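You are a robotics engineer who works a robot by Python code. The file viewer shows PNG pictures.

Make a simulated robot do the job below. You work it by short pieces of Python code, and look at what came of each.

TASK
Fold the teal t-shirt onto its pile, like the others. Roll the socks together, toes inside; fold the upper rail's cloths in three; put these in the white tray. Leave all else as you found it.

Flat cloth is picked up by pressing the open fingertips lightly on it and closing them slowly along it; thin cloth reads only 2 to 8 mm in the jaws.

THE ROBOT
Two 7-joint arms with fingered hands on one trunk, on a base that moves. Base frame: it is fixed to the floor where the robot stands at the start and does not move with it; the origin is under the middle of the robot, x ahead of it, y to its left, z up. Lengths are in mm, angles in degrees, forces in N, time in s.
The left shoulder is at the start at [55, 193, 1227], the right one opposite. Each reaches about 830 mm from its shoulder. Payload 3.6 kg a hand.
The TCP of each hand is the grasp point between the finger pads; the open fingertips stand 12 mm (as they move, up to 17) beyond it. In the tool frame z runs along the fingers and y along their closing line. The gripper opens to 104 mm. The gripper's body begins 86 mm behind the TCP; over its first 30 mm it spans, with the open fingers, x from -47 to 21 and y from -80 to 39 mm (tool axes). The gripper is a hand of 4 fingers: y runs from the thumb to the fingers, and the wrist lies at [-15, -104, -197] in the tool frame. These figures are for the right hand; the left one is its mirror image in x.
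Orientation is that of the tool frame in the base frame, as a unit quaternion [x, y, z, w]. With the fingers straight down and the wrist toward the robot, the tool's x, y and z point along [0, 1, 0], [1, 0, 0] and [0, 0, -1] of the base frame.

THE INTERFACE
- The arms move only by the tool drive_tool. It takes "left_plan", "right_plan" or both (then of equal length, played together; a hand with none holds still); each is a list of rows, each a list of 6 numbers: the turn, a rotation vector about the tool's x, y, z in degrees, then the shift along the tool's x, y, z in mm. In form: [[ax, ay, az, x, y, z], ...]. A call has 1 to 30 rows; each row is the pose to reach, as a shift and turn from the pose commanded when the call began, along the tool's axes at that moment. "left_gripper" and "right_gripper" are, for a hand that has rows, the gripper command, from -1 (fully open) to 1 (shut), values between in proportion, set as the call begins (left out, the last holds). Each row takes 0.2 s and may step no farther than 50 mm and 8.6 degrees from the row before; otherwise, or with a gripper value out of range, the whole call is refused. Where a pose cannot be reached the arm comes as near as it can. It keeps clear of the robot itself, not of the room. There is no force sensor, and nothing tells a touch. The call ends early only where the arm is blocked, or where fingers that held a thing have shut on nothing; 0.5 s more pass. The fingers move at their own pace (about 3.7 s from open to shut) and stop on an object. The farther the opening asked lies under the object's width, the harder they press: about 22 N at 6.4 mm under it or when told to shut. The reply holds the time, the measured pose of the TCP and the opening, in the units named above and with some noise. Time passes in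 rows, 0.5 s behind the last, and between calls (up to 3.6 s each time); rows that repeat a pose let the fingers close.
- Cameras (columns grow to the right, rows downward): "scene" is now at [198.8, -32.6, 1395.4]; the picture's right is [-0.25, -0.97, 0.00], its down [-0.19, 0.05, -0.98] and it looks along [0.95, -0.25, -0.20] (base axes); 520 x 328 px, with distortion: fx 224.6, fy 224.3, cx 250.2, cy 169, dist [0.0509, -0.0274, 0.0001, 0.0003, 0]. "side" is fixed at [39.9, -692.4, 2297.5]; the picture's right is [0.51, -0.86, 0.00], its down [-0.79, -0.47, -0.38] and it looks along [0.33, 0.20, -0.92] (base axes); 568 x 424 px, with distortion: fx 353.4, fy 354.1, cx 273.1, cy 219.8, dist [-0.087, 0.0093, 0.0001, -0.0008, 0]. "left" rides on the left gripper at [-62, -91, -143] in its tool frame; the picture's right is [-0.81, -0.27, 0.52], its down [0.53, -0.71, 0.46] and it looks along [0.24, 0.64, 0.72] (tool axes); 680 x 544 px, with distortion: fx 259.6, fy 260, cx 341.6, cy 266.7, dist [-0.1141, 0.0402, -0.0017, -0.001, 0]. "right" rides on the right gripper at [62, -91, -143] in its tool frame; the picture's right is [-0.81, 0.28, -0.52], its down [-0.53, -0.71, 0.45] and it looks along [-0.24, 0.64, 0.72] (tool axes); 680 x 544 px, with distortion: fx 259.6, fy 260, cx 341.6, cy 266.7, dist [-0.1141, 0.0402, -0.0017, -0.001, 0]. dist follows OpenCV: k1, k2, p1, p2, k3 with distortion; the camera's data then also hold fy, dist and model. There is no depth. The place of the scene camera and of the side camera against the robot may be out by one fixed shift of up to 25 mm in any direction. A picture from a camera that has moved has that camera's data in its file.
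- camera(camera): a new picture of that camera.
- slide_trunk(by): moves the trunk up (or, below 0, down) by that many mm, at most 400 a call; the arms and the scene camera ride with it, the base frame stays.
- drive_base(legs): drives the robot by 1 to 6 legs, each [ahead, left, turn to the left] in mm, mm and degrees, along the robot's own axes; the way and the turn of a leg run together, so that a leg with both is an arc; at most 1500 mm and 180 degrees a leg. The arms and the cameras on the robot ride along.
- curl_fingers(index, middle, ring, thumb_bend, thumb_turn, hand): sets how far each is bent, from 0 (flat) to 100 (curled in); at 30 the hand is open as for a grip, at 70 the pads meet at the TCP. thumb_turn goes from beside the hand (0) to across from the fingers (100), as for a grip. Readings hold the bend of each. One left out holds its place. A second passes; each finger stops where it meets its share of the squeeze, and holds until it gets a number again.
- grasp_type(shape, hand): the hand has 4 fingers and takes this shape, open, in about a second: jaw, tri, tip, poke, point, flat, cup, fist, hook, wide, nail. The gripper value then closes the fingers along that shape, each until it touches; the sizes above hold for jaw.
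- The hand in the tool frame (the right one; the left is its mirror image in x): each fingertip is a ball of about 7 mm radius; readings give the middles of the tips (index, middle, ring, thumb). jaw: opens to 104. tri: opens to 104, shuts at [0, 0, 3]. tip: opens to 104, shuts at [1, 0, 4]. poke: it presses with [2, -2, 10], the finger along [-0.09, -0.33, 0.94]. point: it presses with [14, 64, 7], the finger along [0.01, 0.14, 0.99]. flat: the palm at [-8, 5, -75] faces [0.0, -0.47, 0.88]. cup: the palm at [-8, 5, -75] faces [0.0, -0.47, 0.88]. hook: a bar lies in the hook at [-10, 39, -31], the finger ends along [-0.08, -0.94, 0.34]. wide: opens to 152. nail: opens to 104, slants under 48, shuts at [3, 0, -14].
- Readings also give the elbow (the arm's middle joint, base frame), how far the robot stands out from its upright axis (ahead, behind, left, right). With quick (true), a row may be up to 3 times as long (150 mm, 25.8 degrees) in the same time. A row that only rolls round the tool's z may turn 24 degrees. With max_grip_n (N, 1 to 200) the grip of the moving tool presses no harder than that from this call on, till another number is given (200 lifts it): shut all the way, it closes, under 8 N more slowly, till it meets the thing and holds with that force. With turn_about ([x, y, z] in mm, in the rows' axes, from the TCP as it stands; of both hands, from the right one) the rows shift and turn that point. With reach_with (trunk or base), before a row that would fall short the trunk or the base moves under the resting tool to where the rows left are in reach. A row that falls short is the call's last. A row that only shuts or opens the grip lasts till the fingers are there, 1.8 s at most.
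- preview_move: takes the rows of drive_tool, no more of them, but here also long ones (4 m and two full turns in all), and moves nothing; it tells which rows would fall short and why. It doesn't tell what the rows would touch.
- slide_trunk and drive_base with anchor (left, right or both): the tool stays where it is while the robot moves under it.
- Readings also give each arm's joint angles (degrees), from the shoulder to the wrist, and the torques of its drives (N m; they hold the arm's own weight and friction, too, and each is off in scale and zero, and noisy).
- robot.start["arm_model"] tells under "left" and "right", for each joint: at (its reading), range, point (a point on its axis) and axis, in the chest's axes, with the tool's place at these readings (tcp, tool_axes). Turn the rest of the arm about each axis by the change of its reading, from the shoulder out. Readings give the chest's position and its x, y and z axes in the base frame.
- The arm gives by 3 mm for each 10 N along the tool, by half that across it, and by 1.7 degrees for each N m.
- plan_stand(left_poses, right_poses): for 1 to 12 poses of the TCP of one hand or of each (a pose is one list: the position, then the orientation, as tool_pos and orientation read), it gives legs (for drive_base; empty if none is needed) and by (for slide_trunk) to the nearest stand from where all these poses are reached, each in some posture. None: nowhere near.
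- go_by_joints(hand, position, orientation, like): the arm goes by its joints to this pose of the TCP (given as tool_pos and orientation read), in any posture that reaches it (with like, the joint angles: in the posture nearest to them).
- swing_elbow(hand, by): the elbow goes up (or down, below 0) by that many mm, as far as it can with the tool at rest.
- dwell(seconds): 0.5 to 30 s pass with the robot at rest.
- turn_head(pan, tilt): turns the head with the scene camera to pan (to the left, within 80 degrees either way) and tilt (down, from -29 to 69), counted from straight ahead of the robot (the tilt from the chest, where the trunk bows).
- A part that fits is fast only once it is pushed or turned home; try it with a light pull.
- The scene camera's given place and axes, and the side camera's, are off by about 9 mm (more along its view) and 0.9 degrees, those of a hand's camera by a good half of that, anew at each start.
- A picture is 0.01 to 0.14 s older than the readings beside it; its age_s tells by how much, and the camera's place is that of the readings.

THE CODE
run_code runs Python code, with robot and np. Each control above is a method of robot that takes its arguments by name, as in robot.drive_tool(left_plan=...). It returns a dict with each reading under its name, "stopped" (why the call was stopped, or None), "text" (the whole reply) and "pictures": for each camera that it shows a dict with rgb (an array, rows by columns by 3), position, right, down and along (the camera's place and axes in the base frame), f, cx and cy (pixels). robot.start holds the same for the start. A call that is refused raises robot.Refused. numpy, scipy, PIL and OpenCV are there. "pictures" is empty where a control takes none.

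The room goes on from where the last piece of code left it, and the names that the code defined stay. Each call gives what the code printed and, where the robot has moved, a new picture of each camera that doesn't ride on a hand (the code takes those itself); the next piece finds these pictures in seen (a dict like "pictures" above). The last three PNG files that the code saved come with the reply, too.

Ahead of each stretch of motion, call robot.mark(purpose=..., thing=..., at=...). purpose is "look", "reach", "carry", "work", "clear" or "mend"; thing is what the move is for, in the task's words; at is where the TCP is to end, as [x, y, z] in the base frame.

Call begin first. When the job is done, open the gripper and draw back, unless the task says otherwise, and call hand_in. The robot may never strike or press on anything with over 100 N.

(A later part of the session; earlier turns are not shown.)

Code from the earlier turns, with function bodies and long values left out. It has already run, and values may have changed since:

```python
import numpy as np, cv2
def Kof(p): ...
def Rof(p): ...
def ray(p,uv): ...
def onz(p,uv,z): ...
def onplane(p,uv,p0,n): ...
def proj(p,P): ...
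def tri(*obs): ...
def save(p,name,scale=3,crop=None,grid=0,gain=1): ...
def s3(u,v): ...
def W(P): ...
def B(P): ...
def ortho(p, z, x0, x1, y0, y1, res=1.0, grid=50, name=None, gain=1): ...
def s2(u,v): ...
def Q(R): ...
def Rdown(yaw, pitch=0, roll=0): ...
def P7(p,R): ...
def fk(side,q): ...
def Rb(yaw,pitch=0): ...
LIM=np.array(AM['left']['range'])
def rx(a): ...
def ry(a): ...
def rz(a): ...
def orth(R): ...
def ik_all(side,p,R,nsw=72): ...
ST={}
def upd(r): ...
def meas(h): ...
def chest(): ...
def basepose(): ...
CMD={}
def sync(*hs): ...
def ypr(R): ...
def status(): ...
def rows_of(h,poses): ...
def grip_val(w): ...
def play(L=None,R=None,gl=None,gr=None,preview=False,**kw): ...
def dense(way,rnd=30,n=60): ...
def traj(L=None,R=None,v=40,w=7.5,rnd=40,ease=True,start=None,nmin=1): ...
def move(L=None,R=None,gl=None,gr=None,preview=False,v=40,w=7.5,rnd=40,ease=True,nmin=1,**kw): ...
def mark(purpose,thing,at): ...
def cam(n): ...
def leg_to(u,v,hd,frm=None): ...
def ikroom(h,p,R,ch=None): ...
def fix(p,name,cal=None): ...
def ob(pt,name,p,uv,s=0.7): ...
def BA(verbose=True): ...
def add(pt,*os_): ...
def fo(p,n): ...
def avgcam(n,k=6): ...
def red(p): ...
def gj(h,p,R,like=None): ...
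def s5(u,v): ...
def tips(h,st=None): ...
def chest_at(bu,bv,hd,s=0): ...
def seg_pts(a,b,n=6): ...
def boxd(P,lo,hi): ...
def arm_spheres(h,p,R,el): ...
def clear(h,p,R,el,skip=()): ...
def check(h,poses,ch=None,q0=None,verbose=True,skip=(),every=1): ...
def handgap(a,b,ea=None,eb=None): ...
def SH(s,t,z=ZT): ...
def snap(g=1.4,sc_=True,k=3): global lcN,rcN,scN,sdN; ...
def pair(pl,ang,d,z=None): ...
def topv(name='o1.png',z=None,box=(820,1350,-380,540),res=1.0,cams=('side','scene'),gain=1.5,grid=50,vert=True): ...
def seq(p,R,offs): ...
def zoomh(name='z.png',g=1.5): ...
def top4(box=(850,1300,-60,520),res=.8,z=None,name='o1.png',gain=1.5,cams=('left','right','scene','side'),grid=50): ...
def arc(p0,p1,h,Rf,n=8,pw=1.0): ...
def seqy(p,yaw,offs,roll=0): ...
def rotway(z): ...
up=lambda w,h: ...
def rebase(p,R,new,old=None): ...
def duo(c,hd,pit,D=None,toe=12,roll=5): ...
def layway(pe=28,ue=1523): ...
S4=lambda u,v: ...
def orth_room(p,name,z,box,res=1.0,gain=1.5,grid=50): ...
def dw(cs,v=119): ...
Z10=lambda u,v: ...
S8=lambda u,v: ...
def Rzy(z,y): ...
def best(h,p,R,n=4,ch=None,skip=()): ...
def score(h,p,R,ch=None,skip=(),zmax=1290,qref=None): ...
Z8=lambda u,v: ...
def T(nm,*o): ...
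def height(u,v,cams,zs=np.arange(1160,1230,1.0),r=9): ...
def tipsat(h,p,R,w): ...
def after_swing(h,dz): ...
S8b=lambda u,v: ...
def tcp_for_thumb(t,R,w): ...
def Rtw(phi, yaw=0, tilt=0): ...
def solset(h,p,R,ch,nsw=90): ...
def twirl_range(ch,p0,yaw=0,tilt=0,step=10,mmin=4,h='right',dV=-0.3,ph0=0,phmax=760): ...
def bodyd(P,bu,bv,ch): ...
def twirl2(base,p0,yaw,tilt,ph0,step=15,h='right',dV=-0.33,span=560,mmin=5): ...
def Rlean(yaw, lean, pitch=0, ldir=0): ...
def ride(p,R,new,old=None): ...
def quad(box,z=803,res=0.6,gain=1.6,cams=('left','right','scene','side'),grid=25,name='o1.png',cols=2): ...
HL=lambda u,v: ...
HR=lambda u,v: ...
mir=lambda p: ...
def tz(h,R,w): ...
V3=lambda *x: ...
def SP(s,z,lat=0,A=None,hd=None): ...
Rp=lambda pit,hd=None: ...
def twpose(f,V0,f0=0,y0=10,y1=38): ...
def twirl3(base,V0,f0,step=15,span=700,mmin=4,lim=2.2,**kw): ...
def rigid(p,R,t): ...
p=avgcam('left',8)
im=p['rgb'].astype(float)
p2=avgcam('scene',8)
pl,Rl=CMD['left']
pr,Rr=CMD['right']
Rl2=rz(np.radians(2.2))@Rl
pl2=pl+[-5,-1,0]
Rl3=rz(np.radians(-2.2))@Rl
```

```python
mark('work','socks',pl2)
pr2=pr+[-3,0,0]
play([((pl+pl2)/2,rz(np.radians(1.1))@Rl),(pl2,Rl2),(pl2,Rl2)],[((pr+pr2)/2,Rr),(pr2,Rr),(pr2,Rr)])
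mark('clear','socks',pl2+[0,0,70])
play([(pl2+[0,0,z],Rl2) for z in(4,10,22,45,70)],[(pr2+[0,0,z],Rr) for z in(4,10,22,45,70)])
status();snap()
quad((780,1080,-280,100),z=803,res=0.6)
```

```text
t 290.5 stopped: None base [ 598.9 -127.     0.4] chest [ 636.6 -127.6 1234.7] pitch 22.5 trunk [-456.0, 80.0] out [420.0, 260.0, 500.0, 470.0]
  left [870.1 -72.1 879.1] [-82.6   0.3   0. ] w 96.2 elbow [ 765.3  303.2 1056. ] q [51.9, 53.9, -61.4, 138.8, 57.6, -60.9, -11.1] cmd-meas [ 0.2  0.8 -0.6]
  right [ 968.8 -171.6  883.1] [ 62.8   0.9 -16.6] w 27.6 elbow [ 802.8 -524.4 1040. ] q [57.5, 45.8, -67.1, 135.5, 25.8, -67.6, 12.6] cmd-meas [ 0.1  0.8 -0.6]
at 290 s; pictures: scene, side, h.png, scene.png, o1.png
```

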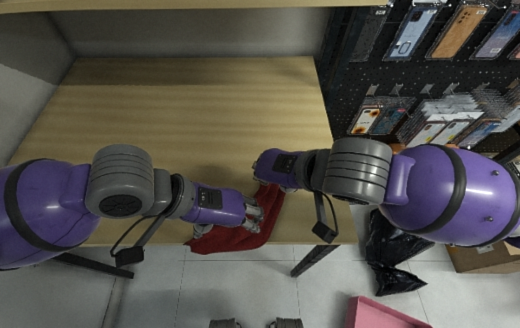

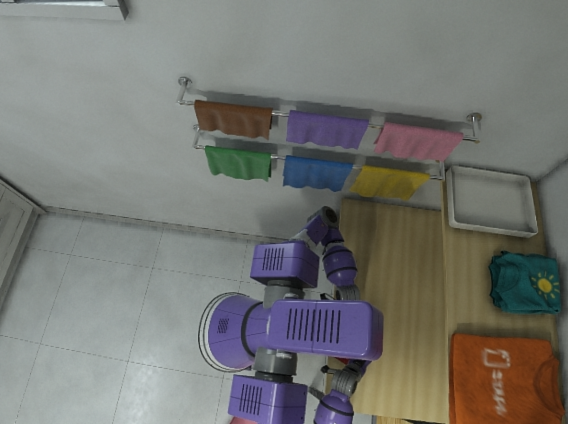

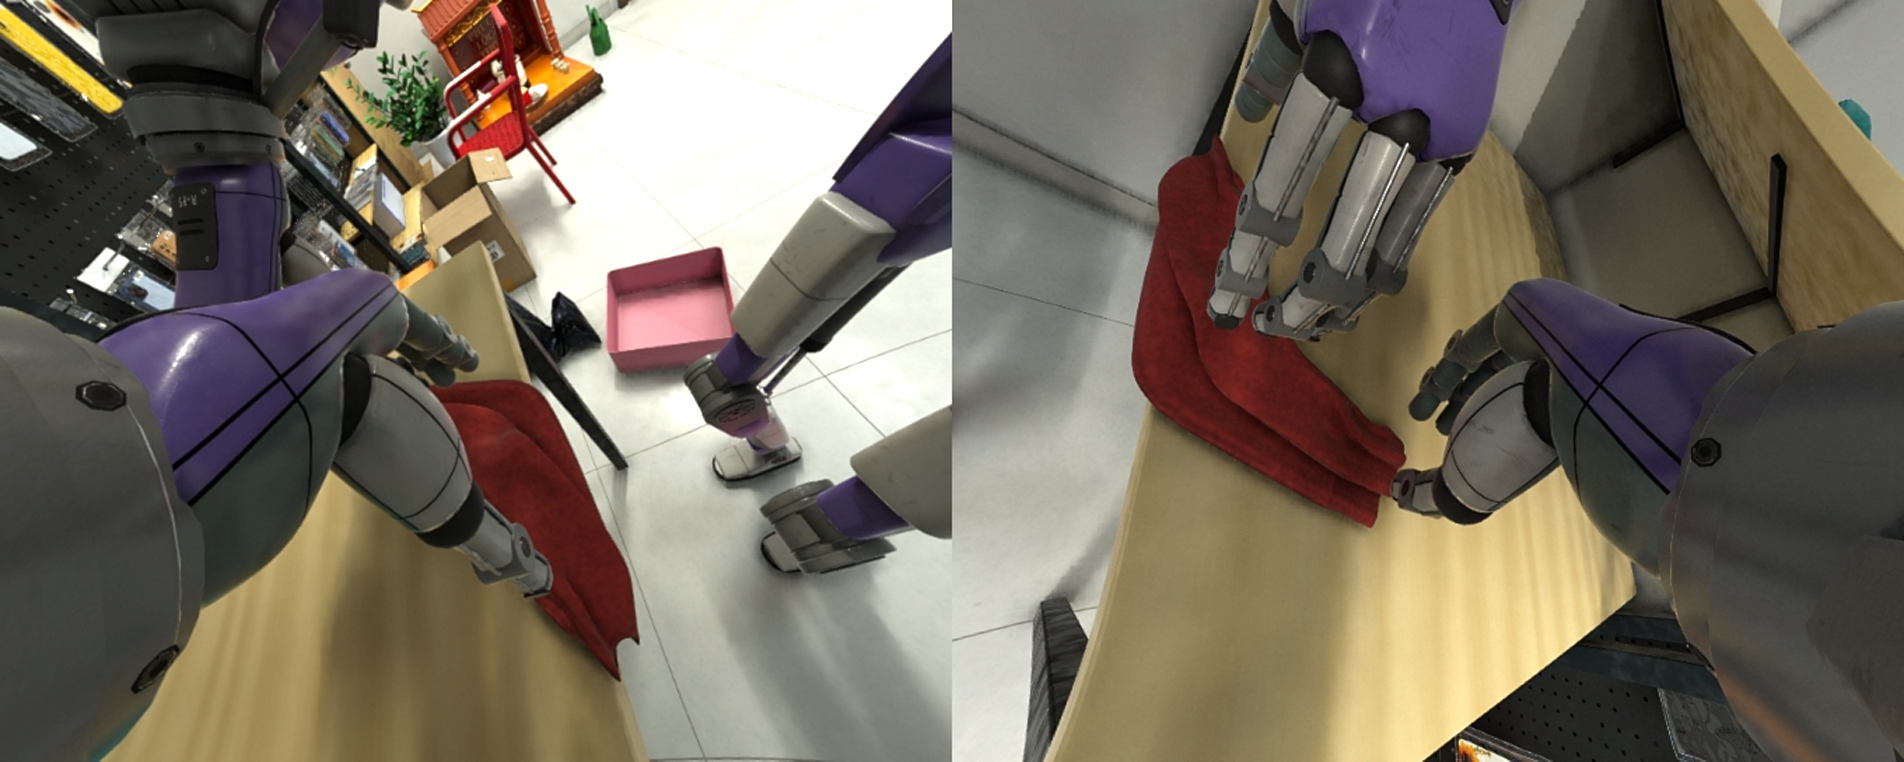

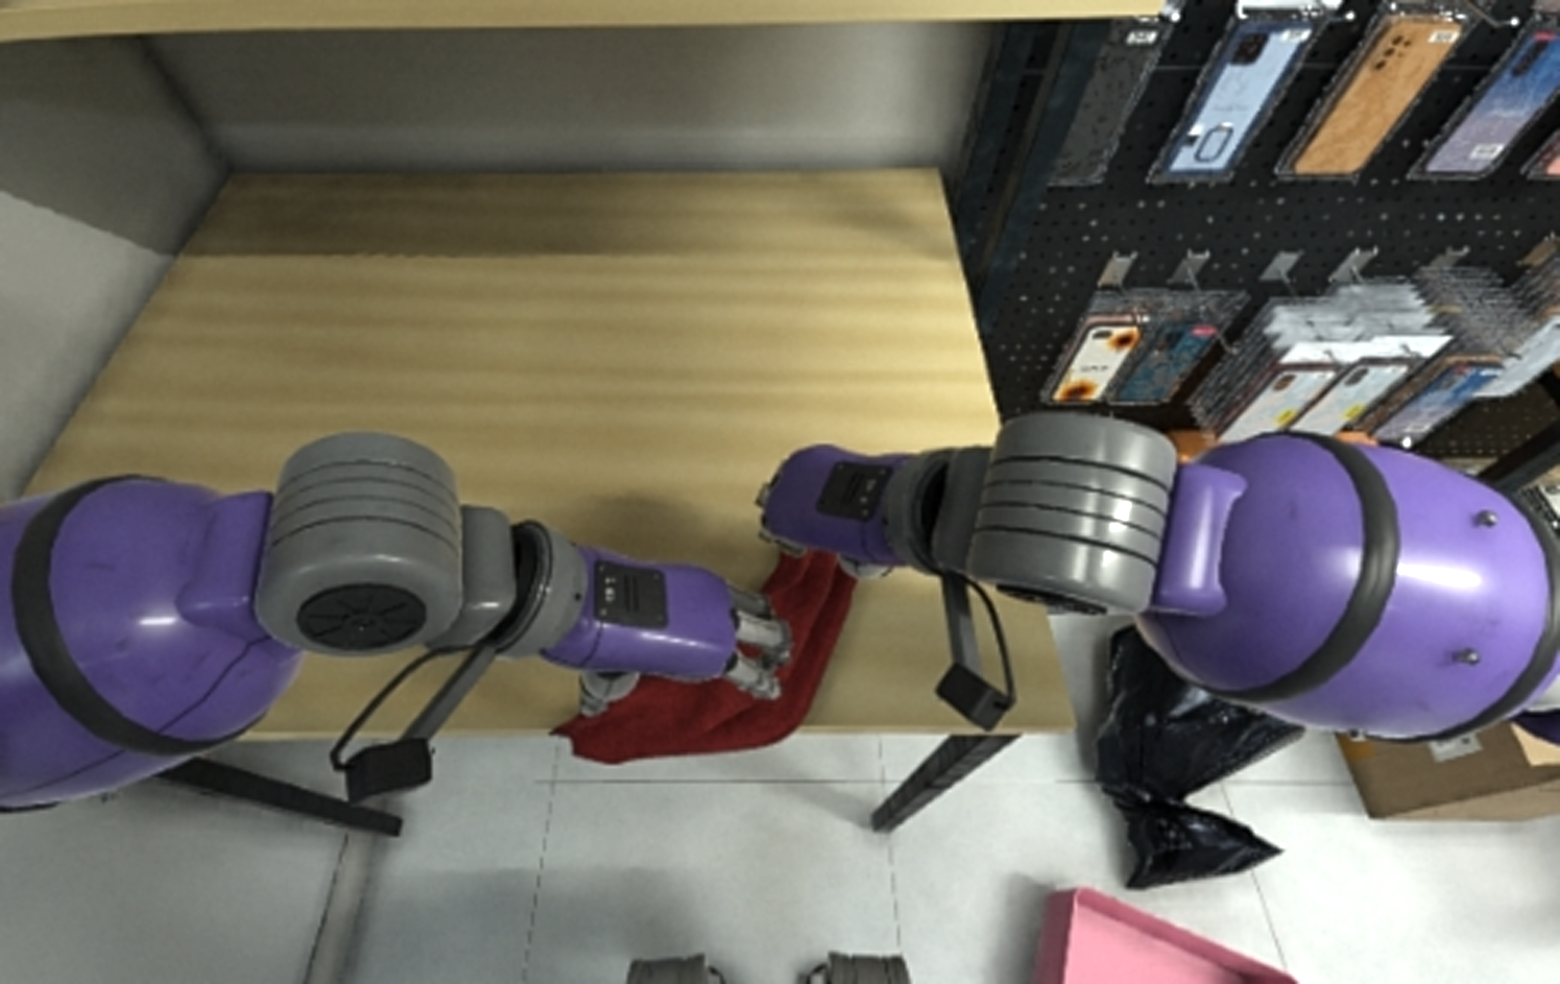

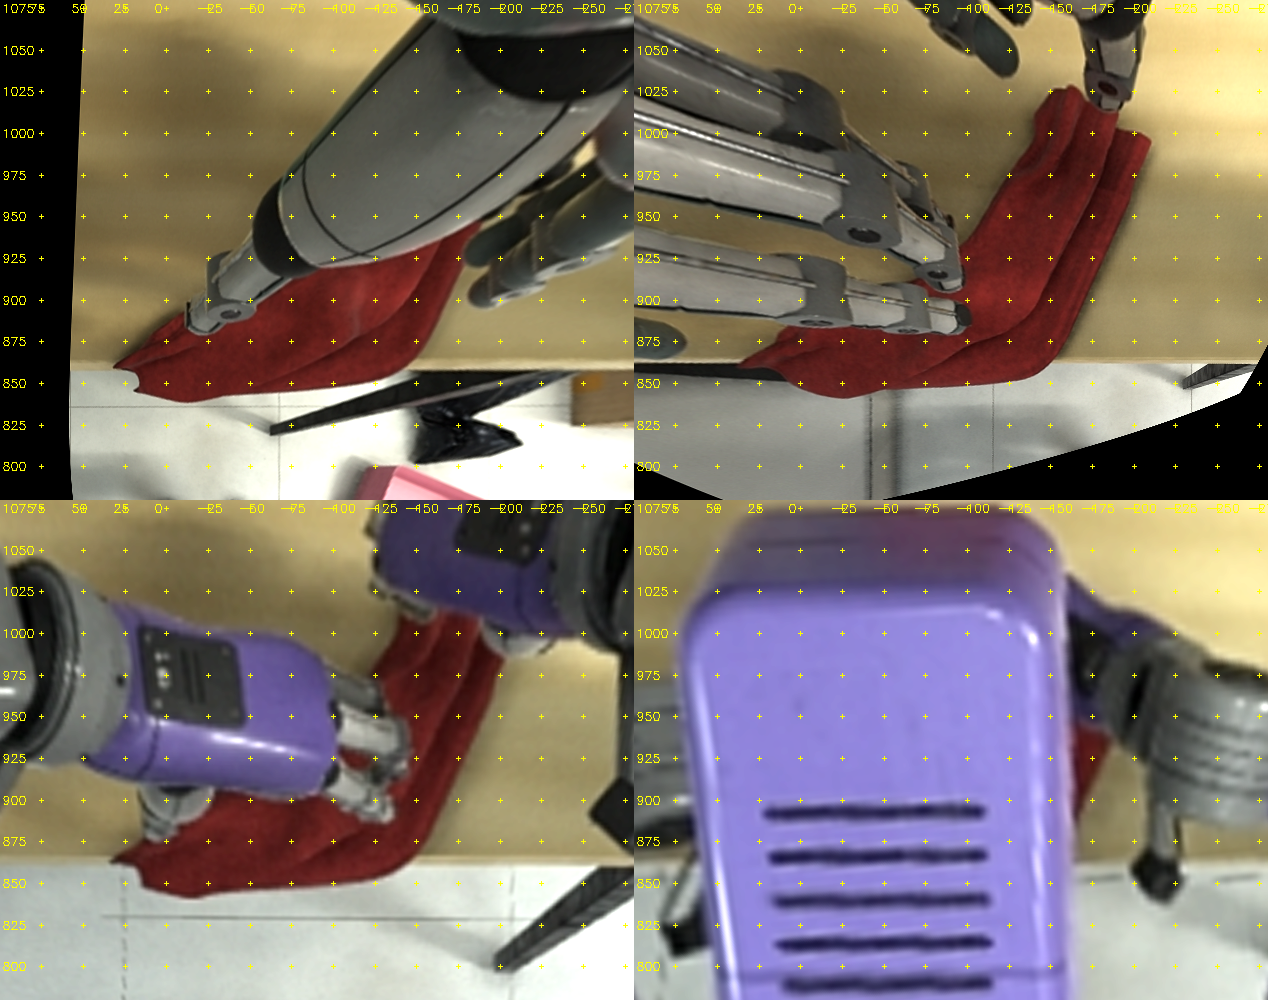

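```python
import dis
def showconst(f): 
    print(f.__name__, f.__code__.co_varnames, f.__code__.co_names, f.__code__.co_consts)
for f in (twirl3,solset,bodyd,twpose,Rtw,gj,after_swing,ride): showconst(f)
r=twirl3((380,25,25,60),10,0)
print(type(r)); print(r if not isinstance(r,tuple) else [type(x) for x in r])
print(LIM)
```

```text
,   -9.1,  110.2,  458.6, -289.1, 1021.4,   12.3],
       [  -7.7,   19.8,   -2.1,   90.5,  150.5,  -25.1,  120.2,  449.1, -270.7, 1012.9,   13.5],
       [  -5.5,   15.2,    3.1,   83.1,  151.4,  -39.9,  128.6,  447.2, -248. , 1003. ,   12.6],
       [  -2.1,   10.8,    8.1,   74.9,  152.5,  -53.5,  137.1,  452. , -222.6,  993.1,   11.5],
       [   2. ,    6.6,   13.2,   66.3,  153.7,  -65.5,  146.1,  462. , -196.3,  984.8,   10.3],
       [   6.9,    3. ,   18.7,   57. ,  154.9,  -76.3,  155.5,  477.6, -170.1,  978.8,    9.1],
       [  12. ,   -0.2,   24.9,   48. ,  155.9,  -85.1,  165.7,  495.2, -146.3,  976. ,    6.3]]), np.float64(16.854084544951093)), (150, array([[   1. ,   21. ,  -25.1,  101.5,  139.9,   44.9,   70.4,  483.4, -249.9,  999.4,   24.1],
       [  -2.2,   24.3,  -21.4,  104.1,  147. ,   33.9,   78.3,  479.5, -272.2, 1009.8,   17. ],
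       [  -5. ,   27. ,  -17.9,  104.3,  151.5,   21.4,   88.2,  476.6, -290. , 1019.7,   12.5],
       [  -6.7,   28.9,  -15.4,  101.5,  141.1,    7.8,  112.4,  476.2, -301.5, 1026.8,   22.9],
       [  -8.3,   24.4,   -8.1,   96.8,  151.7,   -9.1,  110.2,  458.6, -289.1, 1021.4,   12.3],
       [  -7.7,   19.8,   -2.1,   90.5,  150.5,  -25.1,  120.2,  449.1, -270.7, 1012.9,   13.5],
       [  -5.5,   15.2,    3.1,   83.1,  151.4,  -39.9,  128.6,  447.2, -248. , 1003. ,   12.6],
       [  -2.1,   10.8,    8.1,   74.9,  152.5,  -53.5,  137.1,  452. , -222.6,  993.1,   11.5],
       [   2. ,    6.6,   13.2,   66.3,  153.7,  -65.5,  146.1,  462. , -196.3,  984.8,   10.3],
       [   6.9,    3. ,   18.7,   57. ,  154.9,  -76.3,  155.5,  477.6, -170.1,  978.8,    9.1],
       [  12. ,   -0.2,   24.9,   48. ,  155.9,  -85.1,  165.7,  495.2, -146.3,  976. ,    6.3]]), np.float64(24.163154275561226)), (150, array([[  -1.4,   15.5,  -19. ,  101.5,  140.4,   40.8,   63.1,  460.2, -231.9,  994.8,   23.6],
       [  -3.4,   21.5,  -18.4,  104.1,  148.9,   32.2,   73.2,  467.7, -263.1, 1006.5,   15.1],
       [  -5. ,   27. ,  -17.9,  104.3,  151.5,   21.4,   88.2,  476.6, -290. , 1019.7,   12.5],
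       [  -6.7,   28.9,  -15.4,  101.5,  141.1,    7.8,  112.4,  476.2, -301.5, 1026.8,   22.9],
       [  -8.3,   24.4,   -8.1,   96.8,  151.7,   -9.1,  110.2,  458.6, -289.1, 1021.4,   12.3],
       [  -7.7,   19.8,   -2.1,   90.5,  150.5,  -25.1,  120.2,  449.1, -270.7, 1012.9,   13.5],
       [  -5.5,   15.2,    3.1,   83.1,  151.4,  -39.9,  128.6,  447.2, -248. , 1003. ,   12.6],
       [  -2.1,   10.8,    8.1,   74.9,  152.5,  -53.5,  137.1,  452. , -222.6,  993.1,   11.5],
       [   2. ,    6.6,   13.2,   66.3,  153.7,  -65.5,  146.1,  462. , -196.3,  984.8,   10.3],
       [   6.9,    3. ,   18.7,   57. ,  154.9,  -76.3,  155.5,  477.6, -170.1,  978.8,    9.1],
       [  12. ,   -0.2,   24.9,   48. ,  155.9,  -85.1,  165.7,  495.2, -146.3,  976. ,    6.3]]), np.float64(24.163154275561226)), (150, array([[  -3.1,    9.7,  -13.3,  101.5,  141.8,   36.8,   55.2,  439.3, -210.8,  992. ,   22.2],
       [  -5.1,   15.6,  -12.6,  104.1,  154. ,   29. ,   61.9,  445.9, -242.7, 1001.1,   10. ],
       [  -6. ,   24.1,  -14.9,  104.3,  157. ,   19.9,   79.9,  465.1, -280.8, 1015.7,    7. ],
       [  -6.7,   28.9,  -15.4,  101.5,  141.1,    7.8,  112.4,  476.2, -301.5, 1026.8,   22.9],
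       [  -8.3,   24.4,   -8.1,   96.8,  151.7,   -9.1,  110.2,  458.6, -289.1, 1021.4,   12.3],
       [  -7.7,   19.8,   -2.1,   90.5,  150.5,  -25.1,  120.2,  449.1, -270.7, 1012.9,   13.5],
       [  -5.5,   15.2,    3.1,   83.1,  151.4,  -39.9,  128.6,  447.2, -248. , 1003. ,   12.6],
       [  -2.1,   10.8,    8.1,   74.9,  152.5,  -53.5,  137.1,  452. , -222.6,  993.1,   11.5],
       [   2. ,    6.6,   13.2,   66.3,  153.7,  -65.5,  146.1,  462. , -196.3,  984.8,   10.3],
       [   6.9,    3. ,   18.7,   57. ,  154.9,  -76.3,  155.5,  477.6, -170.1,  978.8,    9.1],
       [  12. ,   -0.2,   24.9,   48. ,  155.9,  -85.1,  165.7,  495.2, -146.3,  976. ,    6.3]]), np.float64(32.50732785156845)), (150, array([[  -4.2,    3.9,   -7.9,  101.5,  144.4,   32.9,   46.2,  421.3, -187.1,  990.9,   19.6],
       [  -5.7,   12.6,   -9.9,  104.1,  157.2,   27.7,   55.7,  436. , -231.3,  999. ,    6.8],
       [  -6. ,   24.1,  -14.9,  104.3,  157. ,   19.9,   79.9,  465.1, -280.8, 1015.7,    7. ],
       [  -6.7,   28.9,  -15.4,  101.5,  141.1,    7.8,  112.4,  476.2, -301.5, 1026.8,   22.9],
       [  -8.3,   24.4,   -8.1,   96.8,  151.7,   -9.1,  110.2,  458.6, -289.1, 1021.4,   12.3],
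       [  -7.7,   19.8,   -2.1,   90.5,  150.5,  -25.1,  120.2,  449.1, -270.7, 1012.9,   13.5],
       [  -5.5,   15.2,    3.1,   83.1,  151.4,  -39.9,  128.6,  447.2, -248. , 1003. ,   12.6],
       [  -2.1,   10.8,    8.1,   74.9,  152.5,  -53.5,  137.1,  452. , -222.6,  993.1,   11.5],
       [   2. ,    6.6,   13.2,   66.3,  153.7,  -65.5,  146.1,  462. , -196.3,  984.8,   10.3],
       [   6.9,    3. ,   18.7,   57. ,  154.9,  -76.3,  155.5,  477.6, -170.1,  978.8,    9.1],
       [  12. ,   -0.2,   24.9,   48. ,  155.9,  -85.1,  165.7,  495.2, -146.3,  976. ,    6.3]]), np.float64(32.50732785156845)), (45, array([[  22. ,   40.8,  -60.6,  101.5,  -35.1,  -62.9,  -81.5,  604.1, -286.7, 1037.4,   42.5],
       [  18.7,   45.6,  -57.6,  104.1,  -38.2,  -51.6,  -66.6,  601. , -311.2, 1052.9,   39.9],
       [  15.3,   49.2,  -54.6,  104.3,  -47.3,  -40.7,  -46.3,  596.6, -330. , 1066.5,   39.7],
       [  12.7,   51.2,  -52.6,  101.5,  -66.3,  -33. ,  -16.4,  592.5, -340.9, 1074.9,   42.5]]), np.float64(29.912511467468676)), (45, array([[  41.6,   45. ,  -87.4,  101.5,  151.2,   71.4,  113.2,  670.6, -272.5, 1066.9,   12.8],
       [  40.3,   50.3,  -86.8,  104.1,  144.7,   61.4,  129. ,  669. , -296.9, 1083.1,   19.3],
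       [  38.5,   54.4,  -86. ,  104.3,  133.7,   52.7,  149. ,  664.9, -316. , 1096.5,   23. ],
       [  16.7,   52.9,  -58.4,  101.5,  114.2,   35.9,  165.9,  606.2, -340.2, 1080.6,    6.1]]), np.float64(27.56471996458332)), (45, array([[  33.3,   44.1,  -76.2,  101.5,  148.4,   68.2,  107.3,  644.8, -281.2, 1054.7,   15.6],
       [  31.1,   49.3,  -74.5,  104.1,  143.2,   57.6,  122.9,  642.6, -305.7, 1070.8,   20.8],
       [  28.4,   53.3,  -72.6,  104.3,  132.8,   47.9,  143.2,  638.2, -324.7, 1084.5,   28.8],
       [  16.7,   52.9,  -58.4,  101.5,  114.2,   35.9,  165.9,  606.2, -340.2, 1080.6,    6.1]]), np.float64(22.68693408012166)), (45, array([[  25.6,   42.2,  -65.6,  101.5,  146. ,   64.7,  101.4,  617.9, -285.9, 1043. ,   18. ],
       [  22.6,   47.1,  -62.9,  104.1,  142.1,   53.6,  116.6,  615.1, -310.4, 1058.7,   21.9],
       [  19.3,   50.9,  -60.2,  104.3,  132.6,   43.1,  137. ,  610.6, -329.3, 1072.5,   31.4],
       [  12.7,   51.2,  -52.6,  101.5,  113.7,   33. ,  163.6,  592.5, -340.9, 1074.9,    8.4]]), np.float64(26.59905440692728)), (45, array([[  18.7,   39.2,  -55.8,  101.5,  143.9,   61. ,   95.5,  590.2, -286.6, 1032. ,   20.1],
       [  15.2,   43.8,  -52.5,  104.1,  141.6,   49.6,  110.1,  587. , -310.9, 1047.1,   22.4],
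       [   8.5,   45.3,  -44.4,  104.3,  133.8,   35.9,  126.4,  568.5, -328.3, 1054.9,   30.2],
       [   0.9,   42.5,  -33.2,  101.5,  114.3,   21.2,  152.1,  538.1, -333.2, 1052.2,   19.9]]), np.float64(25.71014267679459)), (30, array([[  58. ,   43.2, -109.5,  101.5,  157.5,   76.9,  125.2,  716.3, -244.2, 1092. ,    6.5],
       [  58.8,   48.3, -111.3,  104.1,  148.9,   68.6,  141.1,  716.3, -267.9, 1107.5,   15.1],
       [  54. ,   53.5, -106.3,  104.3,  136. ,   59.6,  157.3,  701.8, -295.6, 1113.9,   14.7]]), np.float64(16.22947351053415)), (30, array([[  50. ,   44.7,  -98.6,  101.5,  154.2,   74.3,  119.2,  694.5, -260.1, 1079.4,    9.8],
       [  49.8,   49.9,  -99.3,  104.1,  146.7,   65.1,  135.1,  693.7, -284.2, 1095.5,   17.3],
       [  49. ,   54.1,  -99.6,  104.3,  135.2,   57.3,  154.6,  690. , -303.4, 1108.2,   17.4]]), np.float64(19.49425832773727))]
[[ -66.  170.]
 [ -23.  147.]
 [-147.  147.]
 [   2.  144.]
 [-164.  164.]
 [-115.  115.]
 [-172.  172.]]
at 290 s; pictures: none, as the robot has not moved
```

```python
np.set_printoptions(precision=0,suppress=True,linewidth=160)
for base in [(380,25,25,60),(380,45,25,60),(400,25,25,60),(400,45,25,40),(380,0,25,60),(420,25,25,60),(380,25,15,60),(380,25,35,60),(360,25,25,60),(380,25,25,0),(400,25,25,0)]:
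    r=twirl3(base,12,0)
    r=sorted(r,key=lambda x:(-x[0],x[2]))
    print(base,r[0][0],round(r[0][2],1),r[0][1][0],r[0][1][-1])
r=twirl3((380,25,25,60),12,0);r=sorted(r,key=lambda x:(-x[0],x[2]));print(r[0][1])
np.set_printoptions(precision=1,suppress=True,linewidth=160)
```

```text
(380, 25, 25, 60) 495 26.0 [  -4.    7.  -11.  101.  -37.  -35. -129.  430. -198.  991.   30.] [  22.   27.    0.   23.  158. -107.  167.  598. -240. 1012.    5.]
(380, 45, 25, 60) 480 21.6 [   6.   33.  -37.  103.  -39.  -51.  -96.  531. -269. 1020.   41.] [  16.   30.    4.   32.  151. -102.  158.  581. -247. 1019.   13.]
(400, 25, 25, 60) 495 21.6 [   4.   28.  -36.  103.  -42.  -52.  -99.  530. -273. 1009.   41.] [  14.   25.    4.   33.  157. -104.  168.  585. -251. 1007.    4.]
(400, 45, 25, 40) 480 19.9 [ -10.    5.   -7.  110.  -34.  -34. -136.  418. -185.  983.   28.] [   5.   30.    8.   51.  154.  -94.  162.  553. -272. 1002.   10.]
(380, 0, 25, 60) 375 27.6 [  16.   32.  -49.  100.  -38.  -59.  -92.  567. -287. 1012.   44.] [ -12.   50.  -19.  108.  152.   15.   87.  526. -402. 1096.   12.]
(420, 25, 25, 60) 480 25.4 [   6.   32.  -44.  105.  -44.  -58.  -92.  566. -285. 1017.   39.] [   4.   29.    3.   49.  156.  -94.  157.  567. -285. 1017.    8.]
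(380, 25, 15, 60) 480 28.0 [  31.   35.  -68.   97.  -33.  -60.  -87.  577. -284. 1026.   47.] [  26.   27.  -11.   32.  151.  -97.  158.  570. -267. 1016.   13.]
(380, 25, 35, 60) 495 17.7 [  -9.   13.   -9.  105.  -42.  -40. -113.  466. -230. 1006.   36.] [  11.   26.   15.   26.  157. -109.  168.  601. -232. 1011.    4.]
(360, 25, 25, 60) 480 22.9 [   9.   29.  -35.   99.  -37.  -50. -101.  515. -265. 1008.   45.] [  20.   30.   -2.   30.  154. -100.  157.  578. -258. 1019.   10.]
(380, 25, 25, 0) 375 30.0 [  19.   44.  -53.  117.  -32.  -69.  -91.  603. -305.  987.   27.] [ -25.   57.   -3.  121.  158.   16.   86.  526. -407. 1091.    6.]
(400, 25, 25, 0) 210 20.2 [  87.   36. -140.  119.  -10.  -94.  -39.  810. -184. 1092.    7.] [  20.   31.  -59.   74.  -98. -109.  166.  593. -251.  946.    6.]
[[  -4.    7.  -11.  101.  -37.  -35. -129.  430. -198.  991.   30.]
 [  -5.   12.  -10.  104.  -23.  -28. -124.  436. -230.  998.   35.]
 [  -7.   18.   -9.  104.  -10.  -18. -119.  444. -259. 1008.   40.]
 [  -8.   23.  -10.  101.    8.   -6. -120.  455. -281. 1018.   43.]
 [  -7.   30.  -14.   97.   19.    8. -112.  479. -306. 1030.   47.]
 [  -4.   36.  -22.   91.   26.   24. -103.  506. -320. 1039.   53.]
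 [  -0.   37.  -28.   83.   28.   40.  -90.  523. -318. 1038.   60.]
 [   3.   35.  -30.   75.   28.   53.  -77.  530. -304. 1029.   58.]
 [   7.   33.  -34.   66.   31.   66.  -66.  538. -285. 1018.   49.]
 [  10.   27.  -33.   57.   31.   77.  -52.  538. -257. 1004.   38.]
 [  13.   22.  -31.   48.   33.   87.  -39.  541. -227.  993.   28.]
 [  16.   17.  -29.   40.   36.   94.  -25.  544. -197.  986.   21.]
 [  18.   13.  -26.   35.   40.   98.  -12.  545. -173.  982.   17.]
 [  18.   10.  -23.   36.   45.   98.    0.  539. -158.  979.   17.]
 [  17.    8.  -23.   41.   52.   95.    9.  529. -156.  978.   20.]
 [  14.    8.  -23.   48.   60.   91.   16.  515. -160.  977.   24.]
 [  11.    8.  -23.   58.   68.   86.   22.  500. -168.  978.   29.]
 [   8.    9.  -23.   67.   77.   81.   27.  486. -178.  979.   32.]
 [   4.   11.  -22.   77.   85.   75.   32.  472. -196.  984.   34.]
 [  -0.   13.  -21.   87.   95.   67.   36.  459. -218.  991.   36.]
 [  -4.   16.  -18.   95.  105.   59.   40.  448. -241. 1000.   39.]
 [  -8.   19.  -15.  102.  118.   49.   42.  440. -265. 1012.   42.]
 [ -12.   25.  -13.  107.  132.   42.   47.  445. -297. 1029.   32.]
 [ -14.   31.  -10.  110.  147.   33.   51.  454. -326. 1048.   17.]
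 [ -15.   43.  -13.  110.  153.   24.   68.  492. -365. 1081.   11.]
 [ -16.   52.  -15.  107.  146.   11.   94.  520. -386. 1108.   18.]
 [ -17.   51.   -9.  101.  148.   -7.  103.  516. -387. 1108.   16.]
 [ -15.   49.   -7.   94.  152.  -25.  110.  518. -382. 1101.   12.]
 [ -10.   48.   -7.   84.  155.  -42.  117.  528. -372. 1090.    9.]
 [  -4.   44.   -6.   73.  154.  -59.  128.  535. -351. 1068.   10.]
 [   2.   39.   -5.   62.  154.  -73.  137.  544. -327. 1048.   10.]
 [   8.   33.   -0.   51.  152.  -86.  148.  552. -295. 1027.   12.]
 [  14.   29.    2.   39.  153.  -97.  158.  570. -268. 1016.   11.]
 [  22.   27.    0.   23.  158. -107.  167.  598. -240. 1012.    5.]]
at 290 s; pictures: none, as the robot has not moved
```

```python
BT=(385,25,30)
for base in [(385,25,30,60),(385,35,30,60),(385,25,30,70)]:
    r=twirl3(base,12,0); r=sorted(r,key=lambda x:(-x[0],x[2]))
    print(base,[(x[0],round(x[2]),x[1][0][[4,5,6]].round().tolist()) for x in r[:6]])
def fkroom(h,q,ch=None):
    c,Rc=ch or chest(); f=fk(h,q); return c+Rc@f[0],Rc@orth(f[1])
print(fkroom('right',ST['right_joint angles']),meas('right'))
pre=(V3(848,-13,799)-70*Rtw(0,10)[:,2]+[0,0,85],Rtw(0,10))
AR=rebase(*pre,BT);print(AR[0],AR[1][:,2])
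s,d=ikroom('right',*AR);print(d);print(s[s[:,5]<0][::2].round())
AL=(V3(940,-60,890),Rdown(-48,20))
L,R=traj([AL],[AR],v=40,w=8)
print(len(L))
check('left',L,every=3);check('right',R,every=2)
print([round(handgap(a,b)) for a,b in zip(L,R)])
play(L,R,preview=True)
```

```text
(385, 25, 30, 60) [(495, 26, [-39.0, -60.0, -86.0]), (495, 26, [-41.0, -56.0, -92.0]), (495, 26, [-42.0, -52.0, -98.0]), (495, 26, [-42.0, -47.0, -104.0]), (495, 26, [-42.0, -43.0, -111.0]), (495, 26, [-41.0, -38.0, -118.0])]
(385, 35, 30, 60) [(495, 31, [-40.0, -59.0, -85.0]), (495, 31, [-41.0, -55.0, -91.0]), (495, 31, [-42.0, -51.0, -97.0]), (495, 31, [-42.0, -46.0, -104.0]), (495, 31, [-42.0, -42.0, -111.0]), (495, 31, [-40.0, -38.0, -118.0])]
(385, 25, 30, 70) [(480, 23, [-42.0, -52.0, -93.0]), (480, 23, [-43.0, -48.0, -99.0]), (480, 23, [-43.0, -39.0, -113.0]), (480, 23, [-42.0, -35.0, -121.0]), (480, 23, [-39.0, -31.0, -129.0]), (480, 25, [-44.0, -44.0, -106.0])]
(array([ 968.7, -171.7,  882.9]), array([[-0.9,  0.5,  0.3],
       [ 0.4,  0.9, -0.1],
       [-0.3,  0. , -1. ]])) (array([ 968.8, -171.6,  883.1]), array([[-0.9,  0.5,  0.3],
       [ 0.4,  0.9, -0.1],
       [-0.3,  0. , -1. ]]))
[ 916.7 -365.3  884. ] [ 0.9 -0.3  0. ]
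254.06518492648013
[[  88.   42. -143.  141.  -12. -114.  -40.  870. -514. 1105.    1.]
 [  79.   49. -132.  141.  -18. -112.  -50.  833. -539. 1089.    3.]
 [  67.   54. -119.  141.  -24. -108.  -59.  792. -556. 1072.    3.]
 [  52.   57. -102.  141.  -29. -104.  -68.  749. -566. 1056.    3.]
 [  35.   58.  -84.  141.  -33.  -99.  -77.  704. -568. 1041.    3.]
 [  19.   55.  -66.  141.  -37.  -93.  -85.  659. -561. 1027.    3.]
 [   6.   51.  -52.  141.  -39.  -87.  -93.  615. -547. 1015.    3.]
 [  -3.   44.  -41.  141.  -41.  -81. -100.  575. -525. 1004.    3.]
 [ -10.   37.  -32.  141.  -42.  -75. -108.  538. -496.  996.    3.]
 [ -16.   29.  -25.  141.  -42.  -68. -115.  506. -461.  991.    3.]
 [ -19.   20.  -19.  141.  -41.  -62. -123.  481. -421.  988.    3.]
 [ -22.   12.  -14.  141.  -39.  -56. -132.  462. -378.  988.    3.]
 [ -24.    3.  -10.  141.  -35.  -50. -142.  450. -332.  991.    3.]
 [ -25.   -6.   -6.  141.  -30.  -45. -153.  447. -285.  997.    3.]
 [ -26.  -15.   -2.  141.  -23.  -40. -166.  451. -238. 1005.    3.]]
16
l 0 [873. -71. 879.] [-82.   1.   0.] d 267 q [ 52.  55. -62. 139.  57. -59. -10.] el [ 764.  306. 1060.] m 5 clr 82 low 5
l 3 [887. -69. 881.] [-75.   5.   1.] d 265 q [ 49.  58. -60. 139.  52. -53.  -5.] el [ 749.  316. 1066.] m 5 clr 72 low 5
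l 6 [900. -66. 883.] [-68.   9.   2.] d 263 q [ 46.  60. -59. 140.  46. -47.   2.] el [ 736.  323. 1070.] m 4 clr 65 low 5
l 9 [914. -64. 886.] [-61.  13.   1.] d 263 q [ 42.  61. -57. 140.  37. -42.  11.] el [ 725.  328. 1072.] m 4 clr 60 low 5
l 12 [928. -62. 888.] [-54.  17.   1.] d 263 q [ 39.  62. -57. 140.  26. -38.  23.] el [ 716.  330. 1071.] m 4 clr 58 low 5
l 15 [940. -60. 890.] [-48.  20.   0.] d 265 q [ 37.  62. -56. 139.  15. -36.  34.] el [ 710.  330. 1070.] m 5 clr 58 low 5
r 0 [ 967. -177.  883.] [ 65.  -2. -19.] d 280 q [ 57.  45. -66. 136.  26. -70.   9.] el [ 802. -522. 1037.] m 8 clr 120 table 4
r 2 [ 960. -203.  883.] [ 72. -12. -26.] d 270 q [ 57.  44. -67. 138.  25. -80.  -3.] el [ 804. -518. 1034.] m 6 clr 115 table 4
r 4 [ 953. -229.  883.] [ 79. -24. -33.] d 260 q [ 56.  43. -68. 140.  22. -89. -16.] el [ 801. -514. 1028.] m 4 clr 107 table 4
r 6 [ 946. -255.  883.] [ 84. -36. -38.] d 251 q [ 53.  43. -69. 142.  15. -97. -29.] el [ 791. -512. 1019.] m 2 clr 96 table 4
r 8 [ 939. -281.  883.] [ 89. -48. -43.] d 244 q [  60.   46.  -83.  144.   10. -101.  -33.] el [ 807. -522. 1041.] m 0 clr 83 table 4
right 10 [ 932.4 -307.   883.5] [ 93.7 -60.9 -47.7] NO IK d 241
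right 11 [ 928.9 -319.9  883.6] [ 95.8 -67.3 -49.9] NO IK d 241
r 12 [ 925. -333.  884.] [ 98. -74. -52.] d 243 q [  68.   49. -108.  144.   -9. -108.  -47.] el [ 811. -538. 1064.] m 0 clr 57 table 4
r 14 [ 918. -359.  884.] [102. -87. -56.] d 251 q [  75.   50. -125.  142.  -18. -110.  -51.] el [ 821. -543. 1081.] m 2 clr 45 table 4
[46, 45, 47, 52, 59, 68, 77, 88, 102, 118, 136, 155, 176, 196, 210, 218]
every row is in reach
left fingertips at the last pose, as now bent (base frame): [[278.0, -937.0, 906.0], [293.0, -945.0, 906.0], [309.0, -951.0, 910.0], [329.0, -842.0, 869.0]]
right fingertips at the last pose, as now bent (base frame): [[11.0, -991.0, 863.0], [28.0, -990.0, 863.0], [44.0, -985.0, 862.0], [17.0, -990.0, 906.0]]
at 290 s; pictures: scene, side
```

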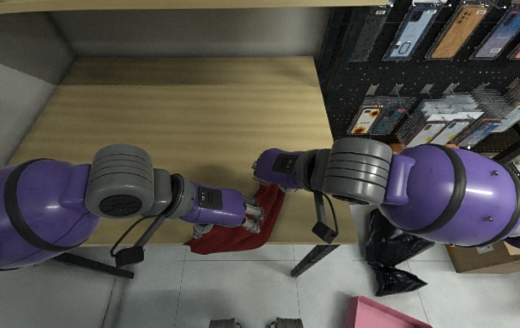

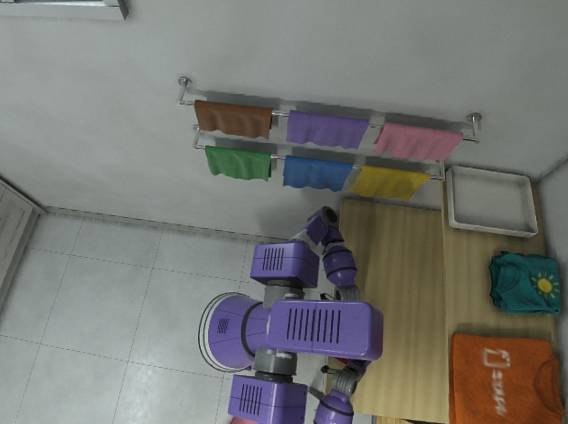

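```python
mark('reach','socks',V3(848,-13,799))
r=upd(robot.drive_base(legs=[leg_to(*BT)],anchor='both'));print(r['text'][:300]);sync();status()
```

```text
time_s: 295.6
left_tool_pos: [262.3, -835.0, 879.0]
left_orientation: [0.863, -0.505, -0.002, 0.001]
left_gripper_width: 96.2
left_shape: jaw
left_bend: [32.0, 32.0, 32.0, 34.0, 97.0]
left_fingertips: [[-6.0, 55.9, 3.2], [10.8, 56.7, 3.8], [28.4, 56.9, 0.5], [0.1, -58.2, 2.1]]
left_joint angles: [76
t 295.6 stopped: None base [424.2   9.4  25.2] chest [ 455.4   23.9 1234.7] pitch 22.5 trunk [-456.0, 81.0] out [480.0, 260.0, 260.0, 570.0]
  left [871.5 -80.2 879. ] [-83.4   0.2  -0.1] w 96.2 elbow [ 655.2  213.7 1060. ] q [76.0, -14.7, -70.2, 64.5, 69.4, -68.5, -41.7] cmd-meas [0. 0. 0.]
  right [ 969.  -179.9  883.3] [ 62.2   0.8 -16.9] w 27.6 elbow [ 700.6 -418.8 1231. ] q [47.0, 94.0, -57.6, 113.6, 63.0, -18.4, -5.3] cmd-meas [0. 0. 0.]
at 296 s; pictures: scene, side
```

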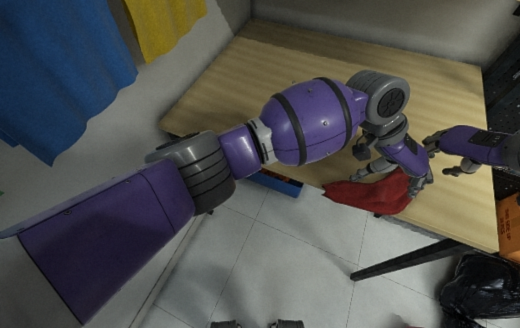

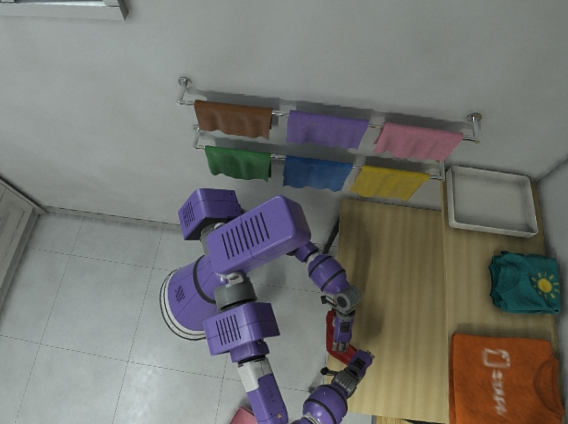

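```python
print([l for l in r['text'].split('\n') if 'short' in l or 'stop' in l or 'anchor' in l])
for base in [(424,9,25,60),(424,9,25,80),(424,9,25,40),(385,25,30,60),(395,25,30,60),(385,25,35,60)]:
  for f0 in(0,):
    rr=twirl3(base,12,f0); rr=sorted(rr,key=lambda x:(-x[0],x[2]))
    print(base,[(x[0],round(x[2]),x[1][0][[4,5,6]].round().tolist()) for x in rr[:2]], 'minmargin',rr[0][1][:-2,10].min().round())
```

```text
['cut short: leg 1']
(424, 9, 25, 60) [(495, 23, [-45.0, -57.0, -95.0]), (495, 23, [-46.0, -53.0, -100.0])] minmargin 11.0
(424, 9, 25, 80) [(495, 26, [-50.0, -41.0, -109.0]), (495, 30, [-47.0, -55.0, -92.0])] minmargin 8.0
(424, 9, 25, 40) [(480, 20, [-44.0, -58.0, -101.0]), (480, 20, [-45.0, -53.0, -106.0])] minmargin 12.0
(385, 25, 30, 60) [(495, 26, [-39.0, -60.0, -86.0]), (495, 26, [-41.0, -56.0, -92.0])] minmargin 11.0
(395, 25, 30, 60) [(495, 24, [-43.0, -54.0, -94.0]), (495, 24, [-44.0, -50.0, -100.0])] minmargin 7.0
(385, 25, 35, 60) [(495, 25, [-43.0, -54.0, -93.0]), (495, 25, [-44.0, -49.0, -99.0])] minmargin 8.0
at 296 s; pictures: none, as the robot has not moved
```

```python
upd(robot.slide_trunk(by=60));upd(robot.grasp_type(shape='tip',hand='right'));sync();status()
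print(ST['right_fingertips'],ST['right_bend'])
PIN=V3(848,-13,797);R0=Rtw(0,10)
pre=(PIN-65*R0[:,2],R0)
s,d=ikroom('right',*pre);print(d);print(s[(s[:,5]<0)&(s[:,10]>10)][::2].round())
snap();quad((780,1080,-280,100),z=803,res=0.6)
```

```text
t 297.8 stopped: None base [424.1   9.5  25.2] chest [ 423.5    9.2 1298.2] pitch 11.9 trunk [-516.0, 21.0] out [470.0, 260.0, 260.0, 560.0]
  left [871.3 -80.5 938.7] [-83.2   0.1  -0.1] w 96.2 elbow [ 620.8  165.2 1123. ] q [61.4, -21.3, -55.4, 52.7, 59.2, -74.5, -53.6] cmd-meas [0. 0. 0.]
  right [ 968.6 -179.9  943.2] [ 62.4   0.6 -16.7] w 95.9 elbow [ 683.1 -424.5 1261. ] q [27.1, 86.2, -42.4, 107.0, 69.8, -25.0, -15.2] cmd-meas [0. 0. 0.]
[[-0.3, 57.1, 2.1], [-9.2, -3.8, -43.4], [-25.2, -7.3, -52.4], [0.4, -59.3, 2.4]] [31.0, 90.0, 93.0, 34.0, 98.0]
413.63094526143914
[[  59.   29. -133.  105.  -15.  -96.  -39.  754. -193. 1085.   14.]
 [  52.   33. -122.  105.  -21.  -93.  -47.  735. -224. 1073.   22.]
 [  43.   37. -111.  105.  -27.  -90.  -54.  711. -251. 1061.   25.]
 [  34.   39.  -99.  105.  -33.  -85.  -61.  682. -273. 1050.   30.]
 [  24.   39.  -86.  105.  -38.  -81.  -68.  649. -290. 1040.   34.]
 [  15.   38.  -74.  105.  -42.  -76.  -74.  613. -301. 1031.   39.]
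 [   6.   35.  -62.  105.  -46.  -70.  -81.  576. -306. 1024.   39.]
 [  -2.   31.  -52.  105.  -49.  -64.  -87.  539. -304. 1018.   39.]
 [  -8.   26.  -42.  105.  -52.  -57.  -92.  502. -296. 1014.   39.]
 [ -13.   20.  -34.  105.  -55.  -51.  -98.  466. -282. 1013.   39.]
 [ -17.   13.  -26.  105.  -56.  -44. -105.  433. -262. 1013.   36.]
 [ -20.    6.  -19.  105.  -56.  -37. -112.  405. -237. 1015.   29.]
 [ -22.   -1.  -13.  105.  -55.  -30. -120.  380. -208. 1020.   22.]
 [ -23.   -9.   -6.  105.  -52.  -24. -131.  362. -176. 1026.   14.]]
at 298 s; pictures: scene, side, h.png, scene.png, o1.png
```

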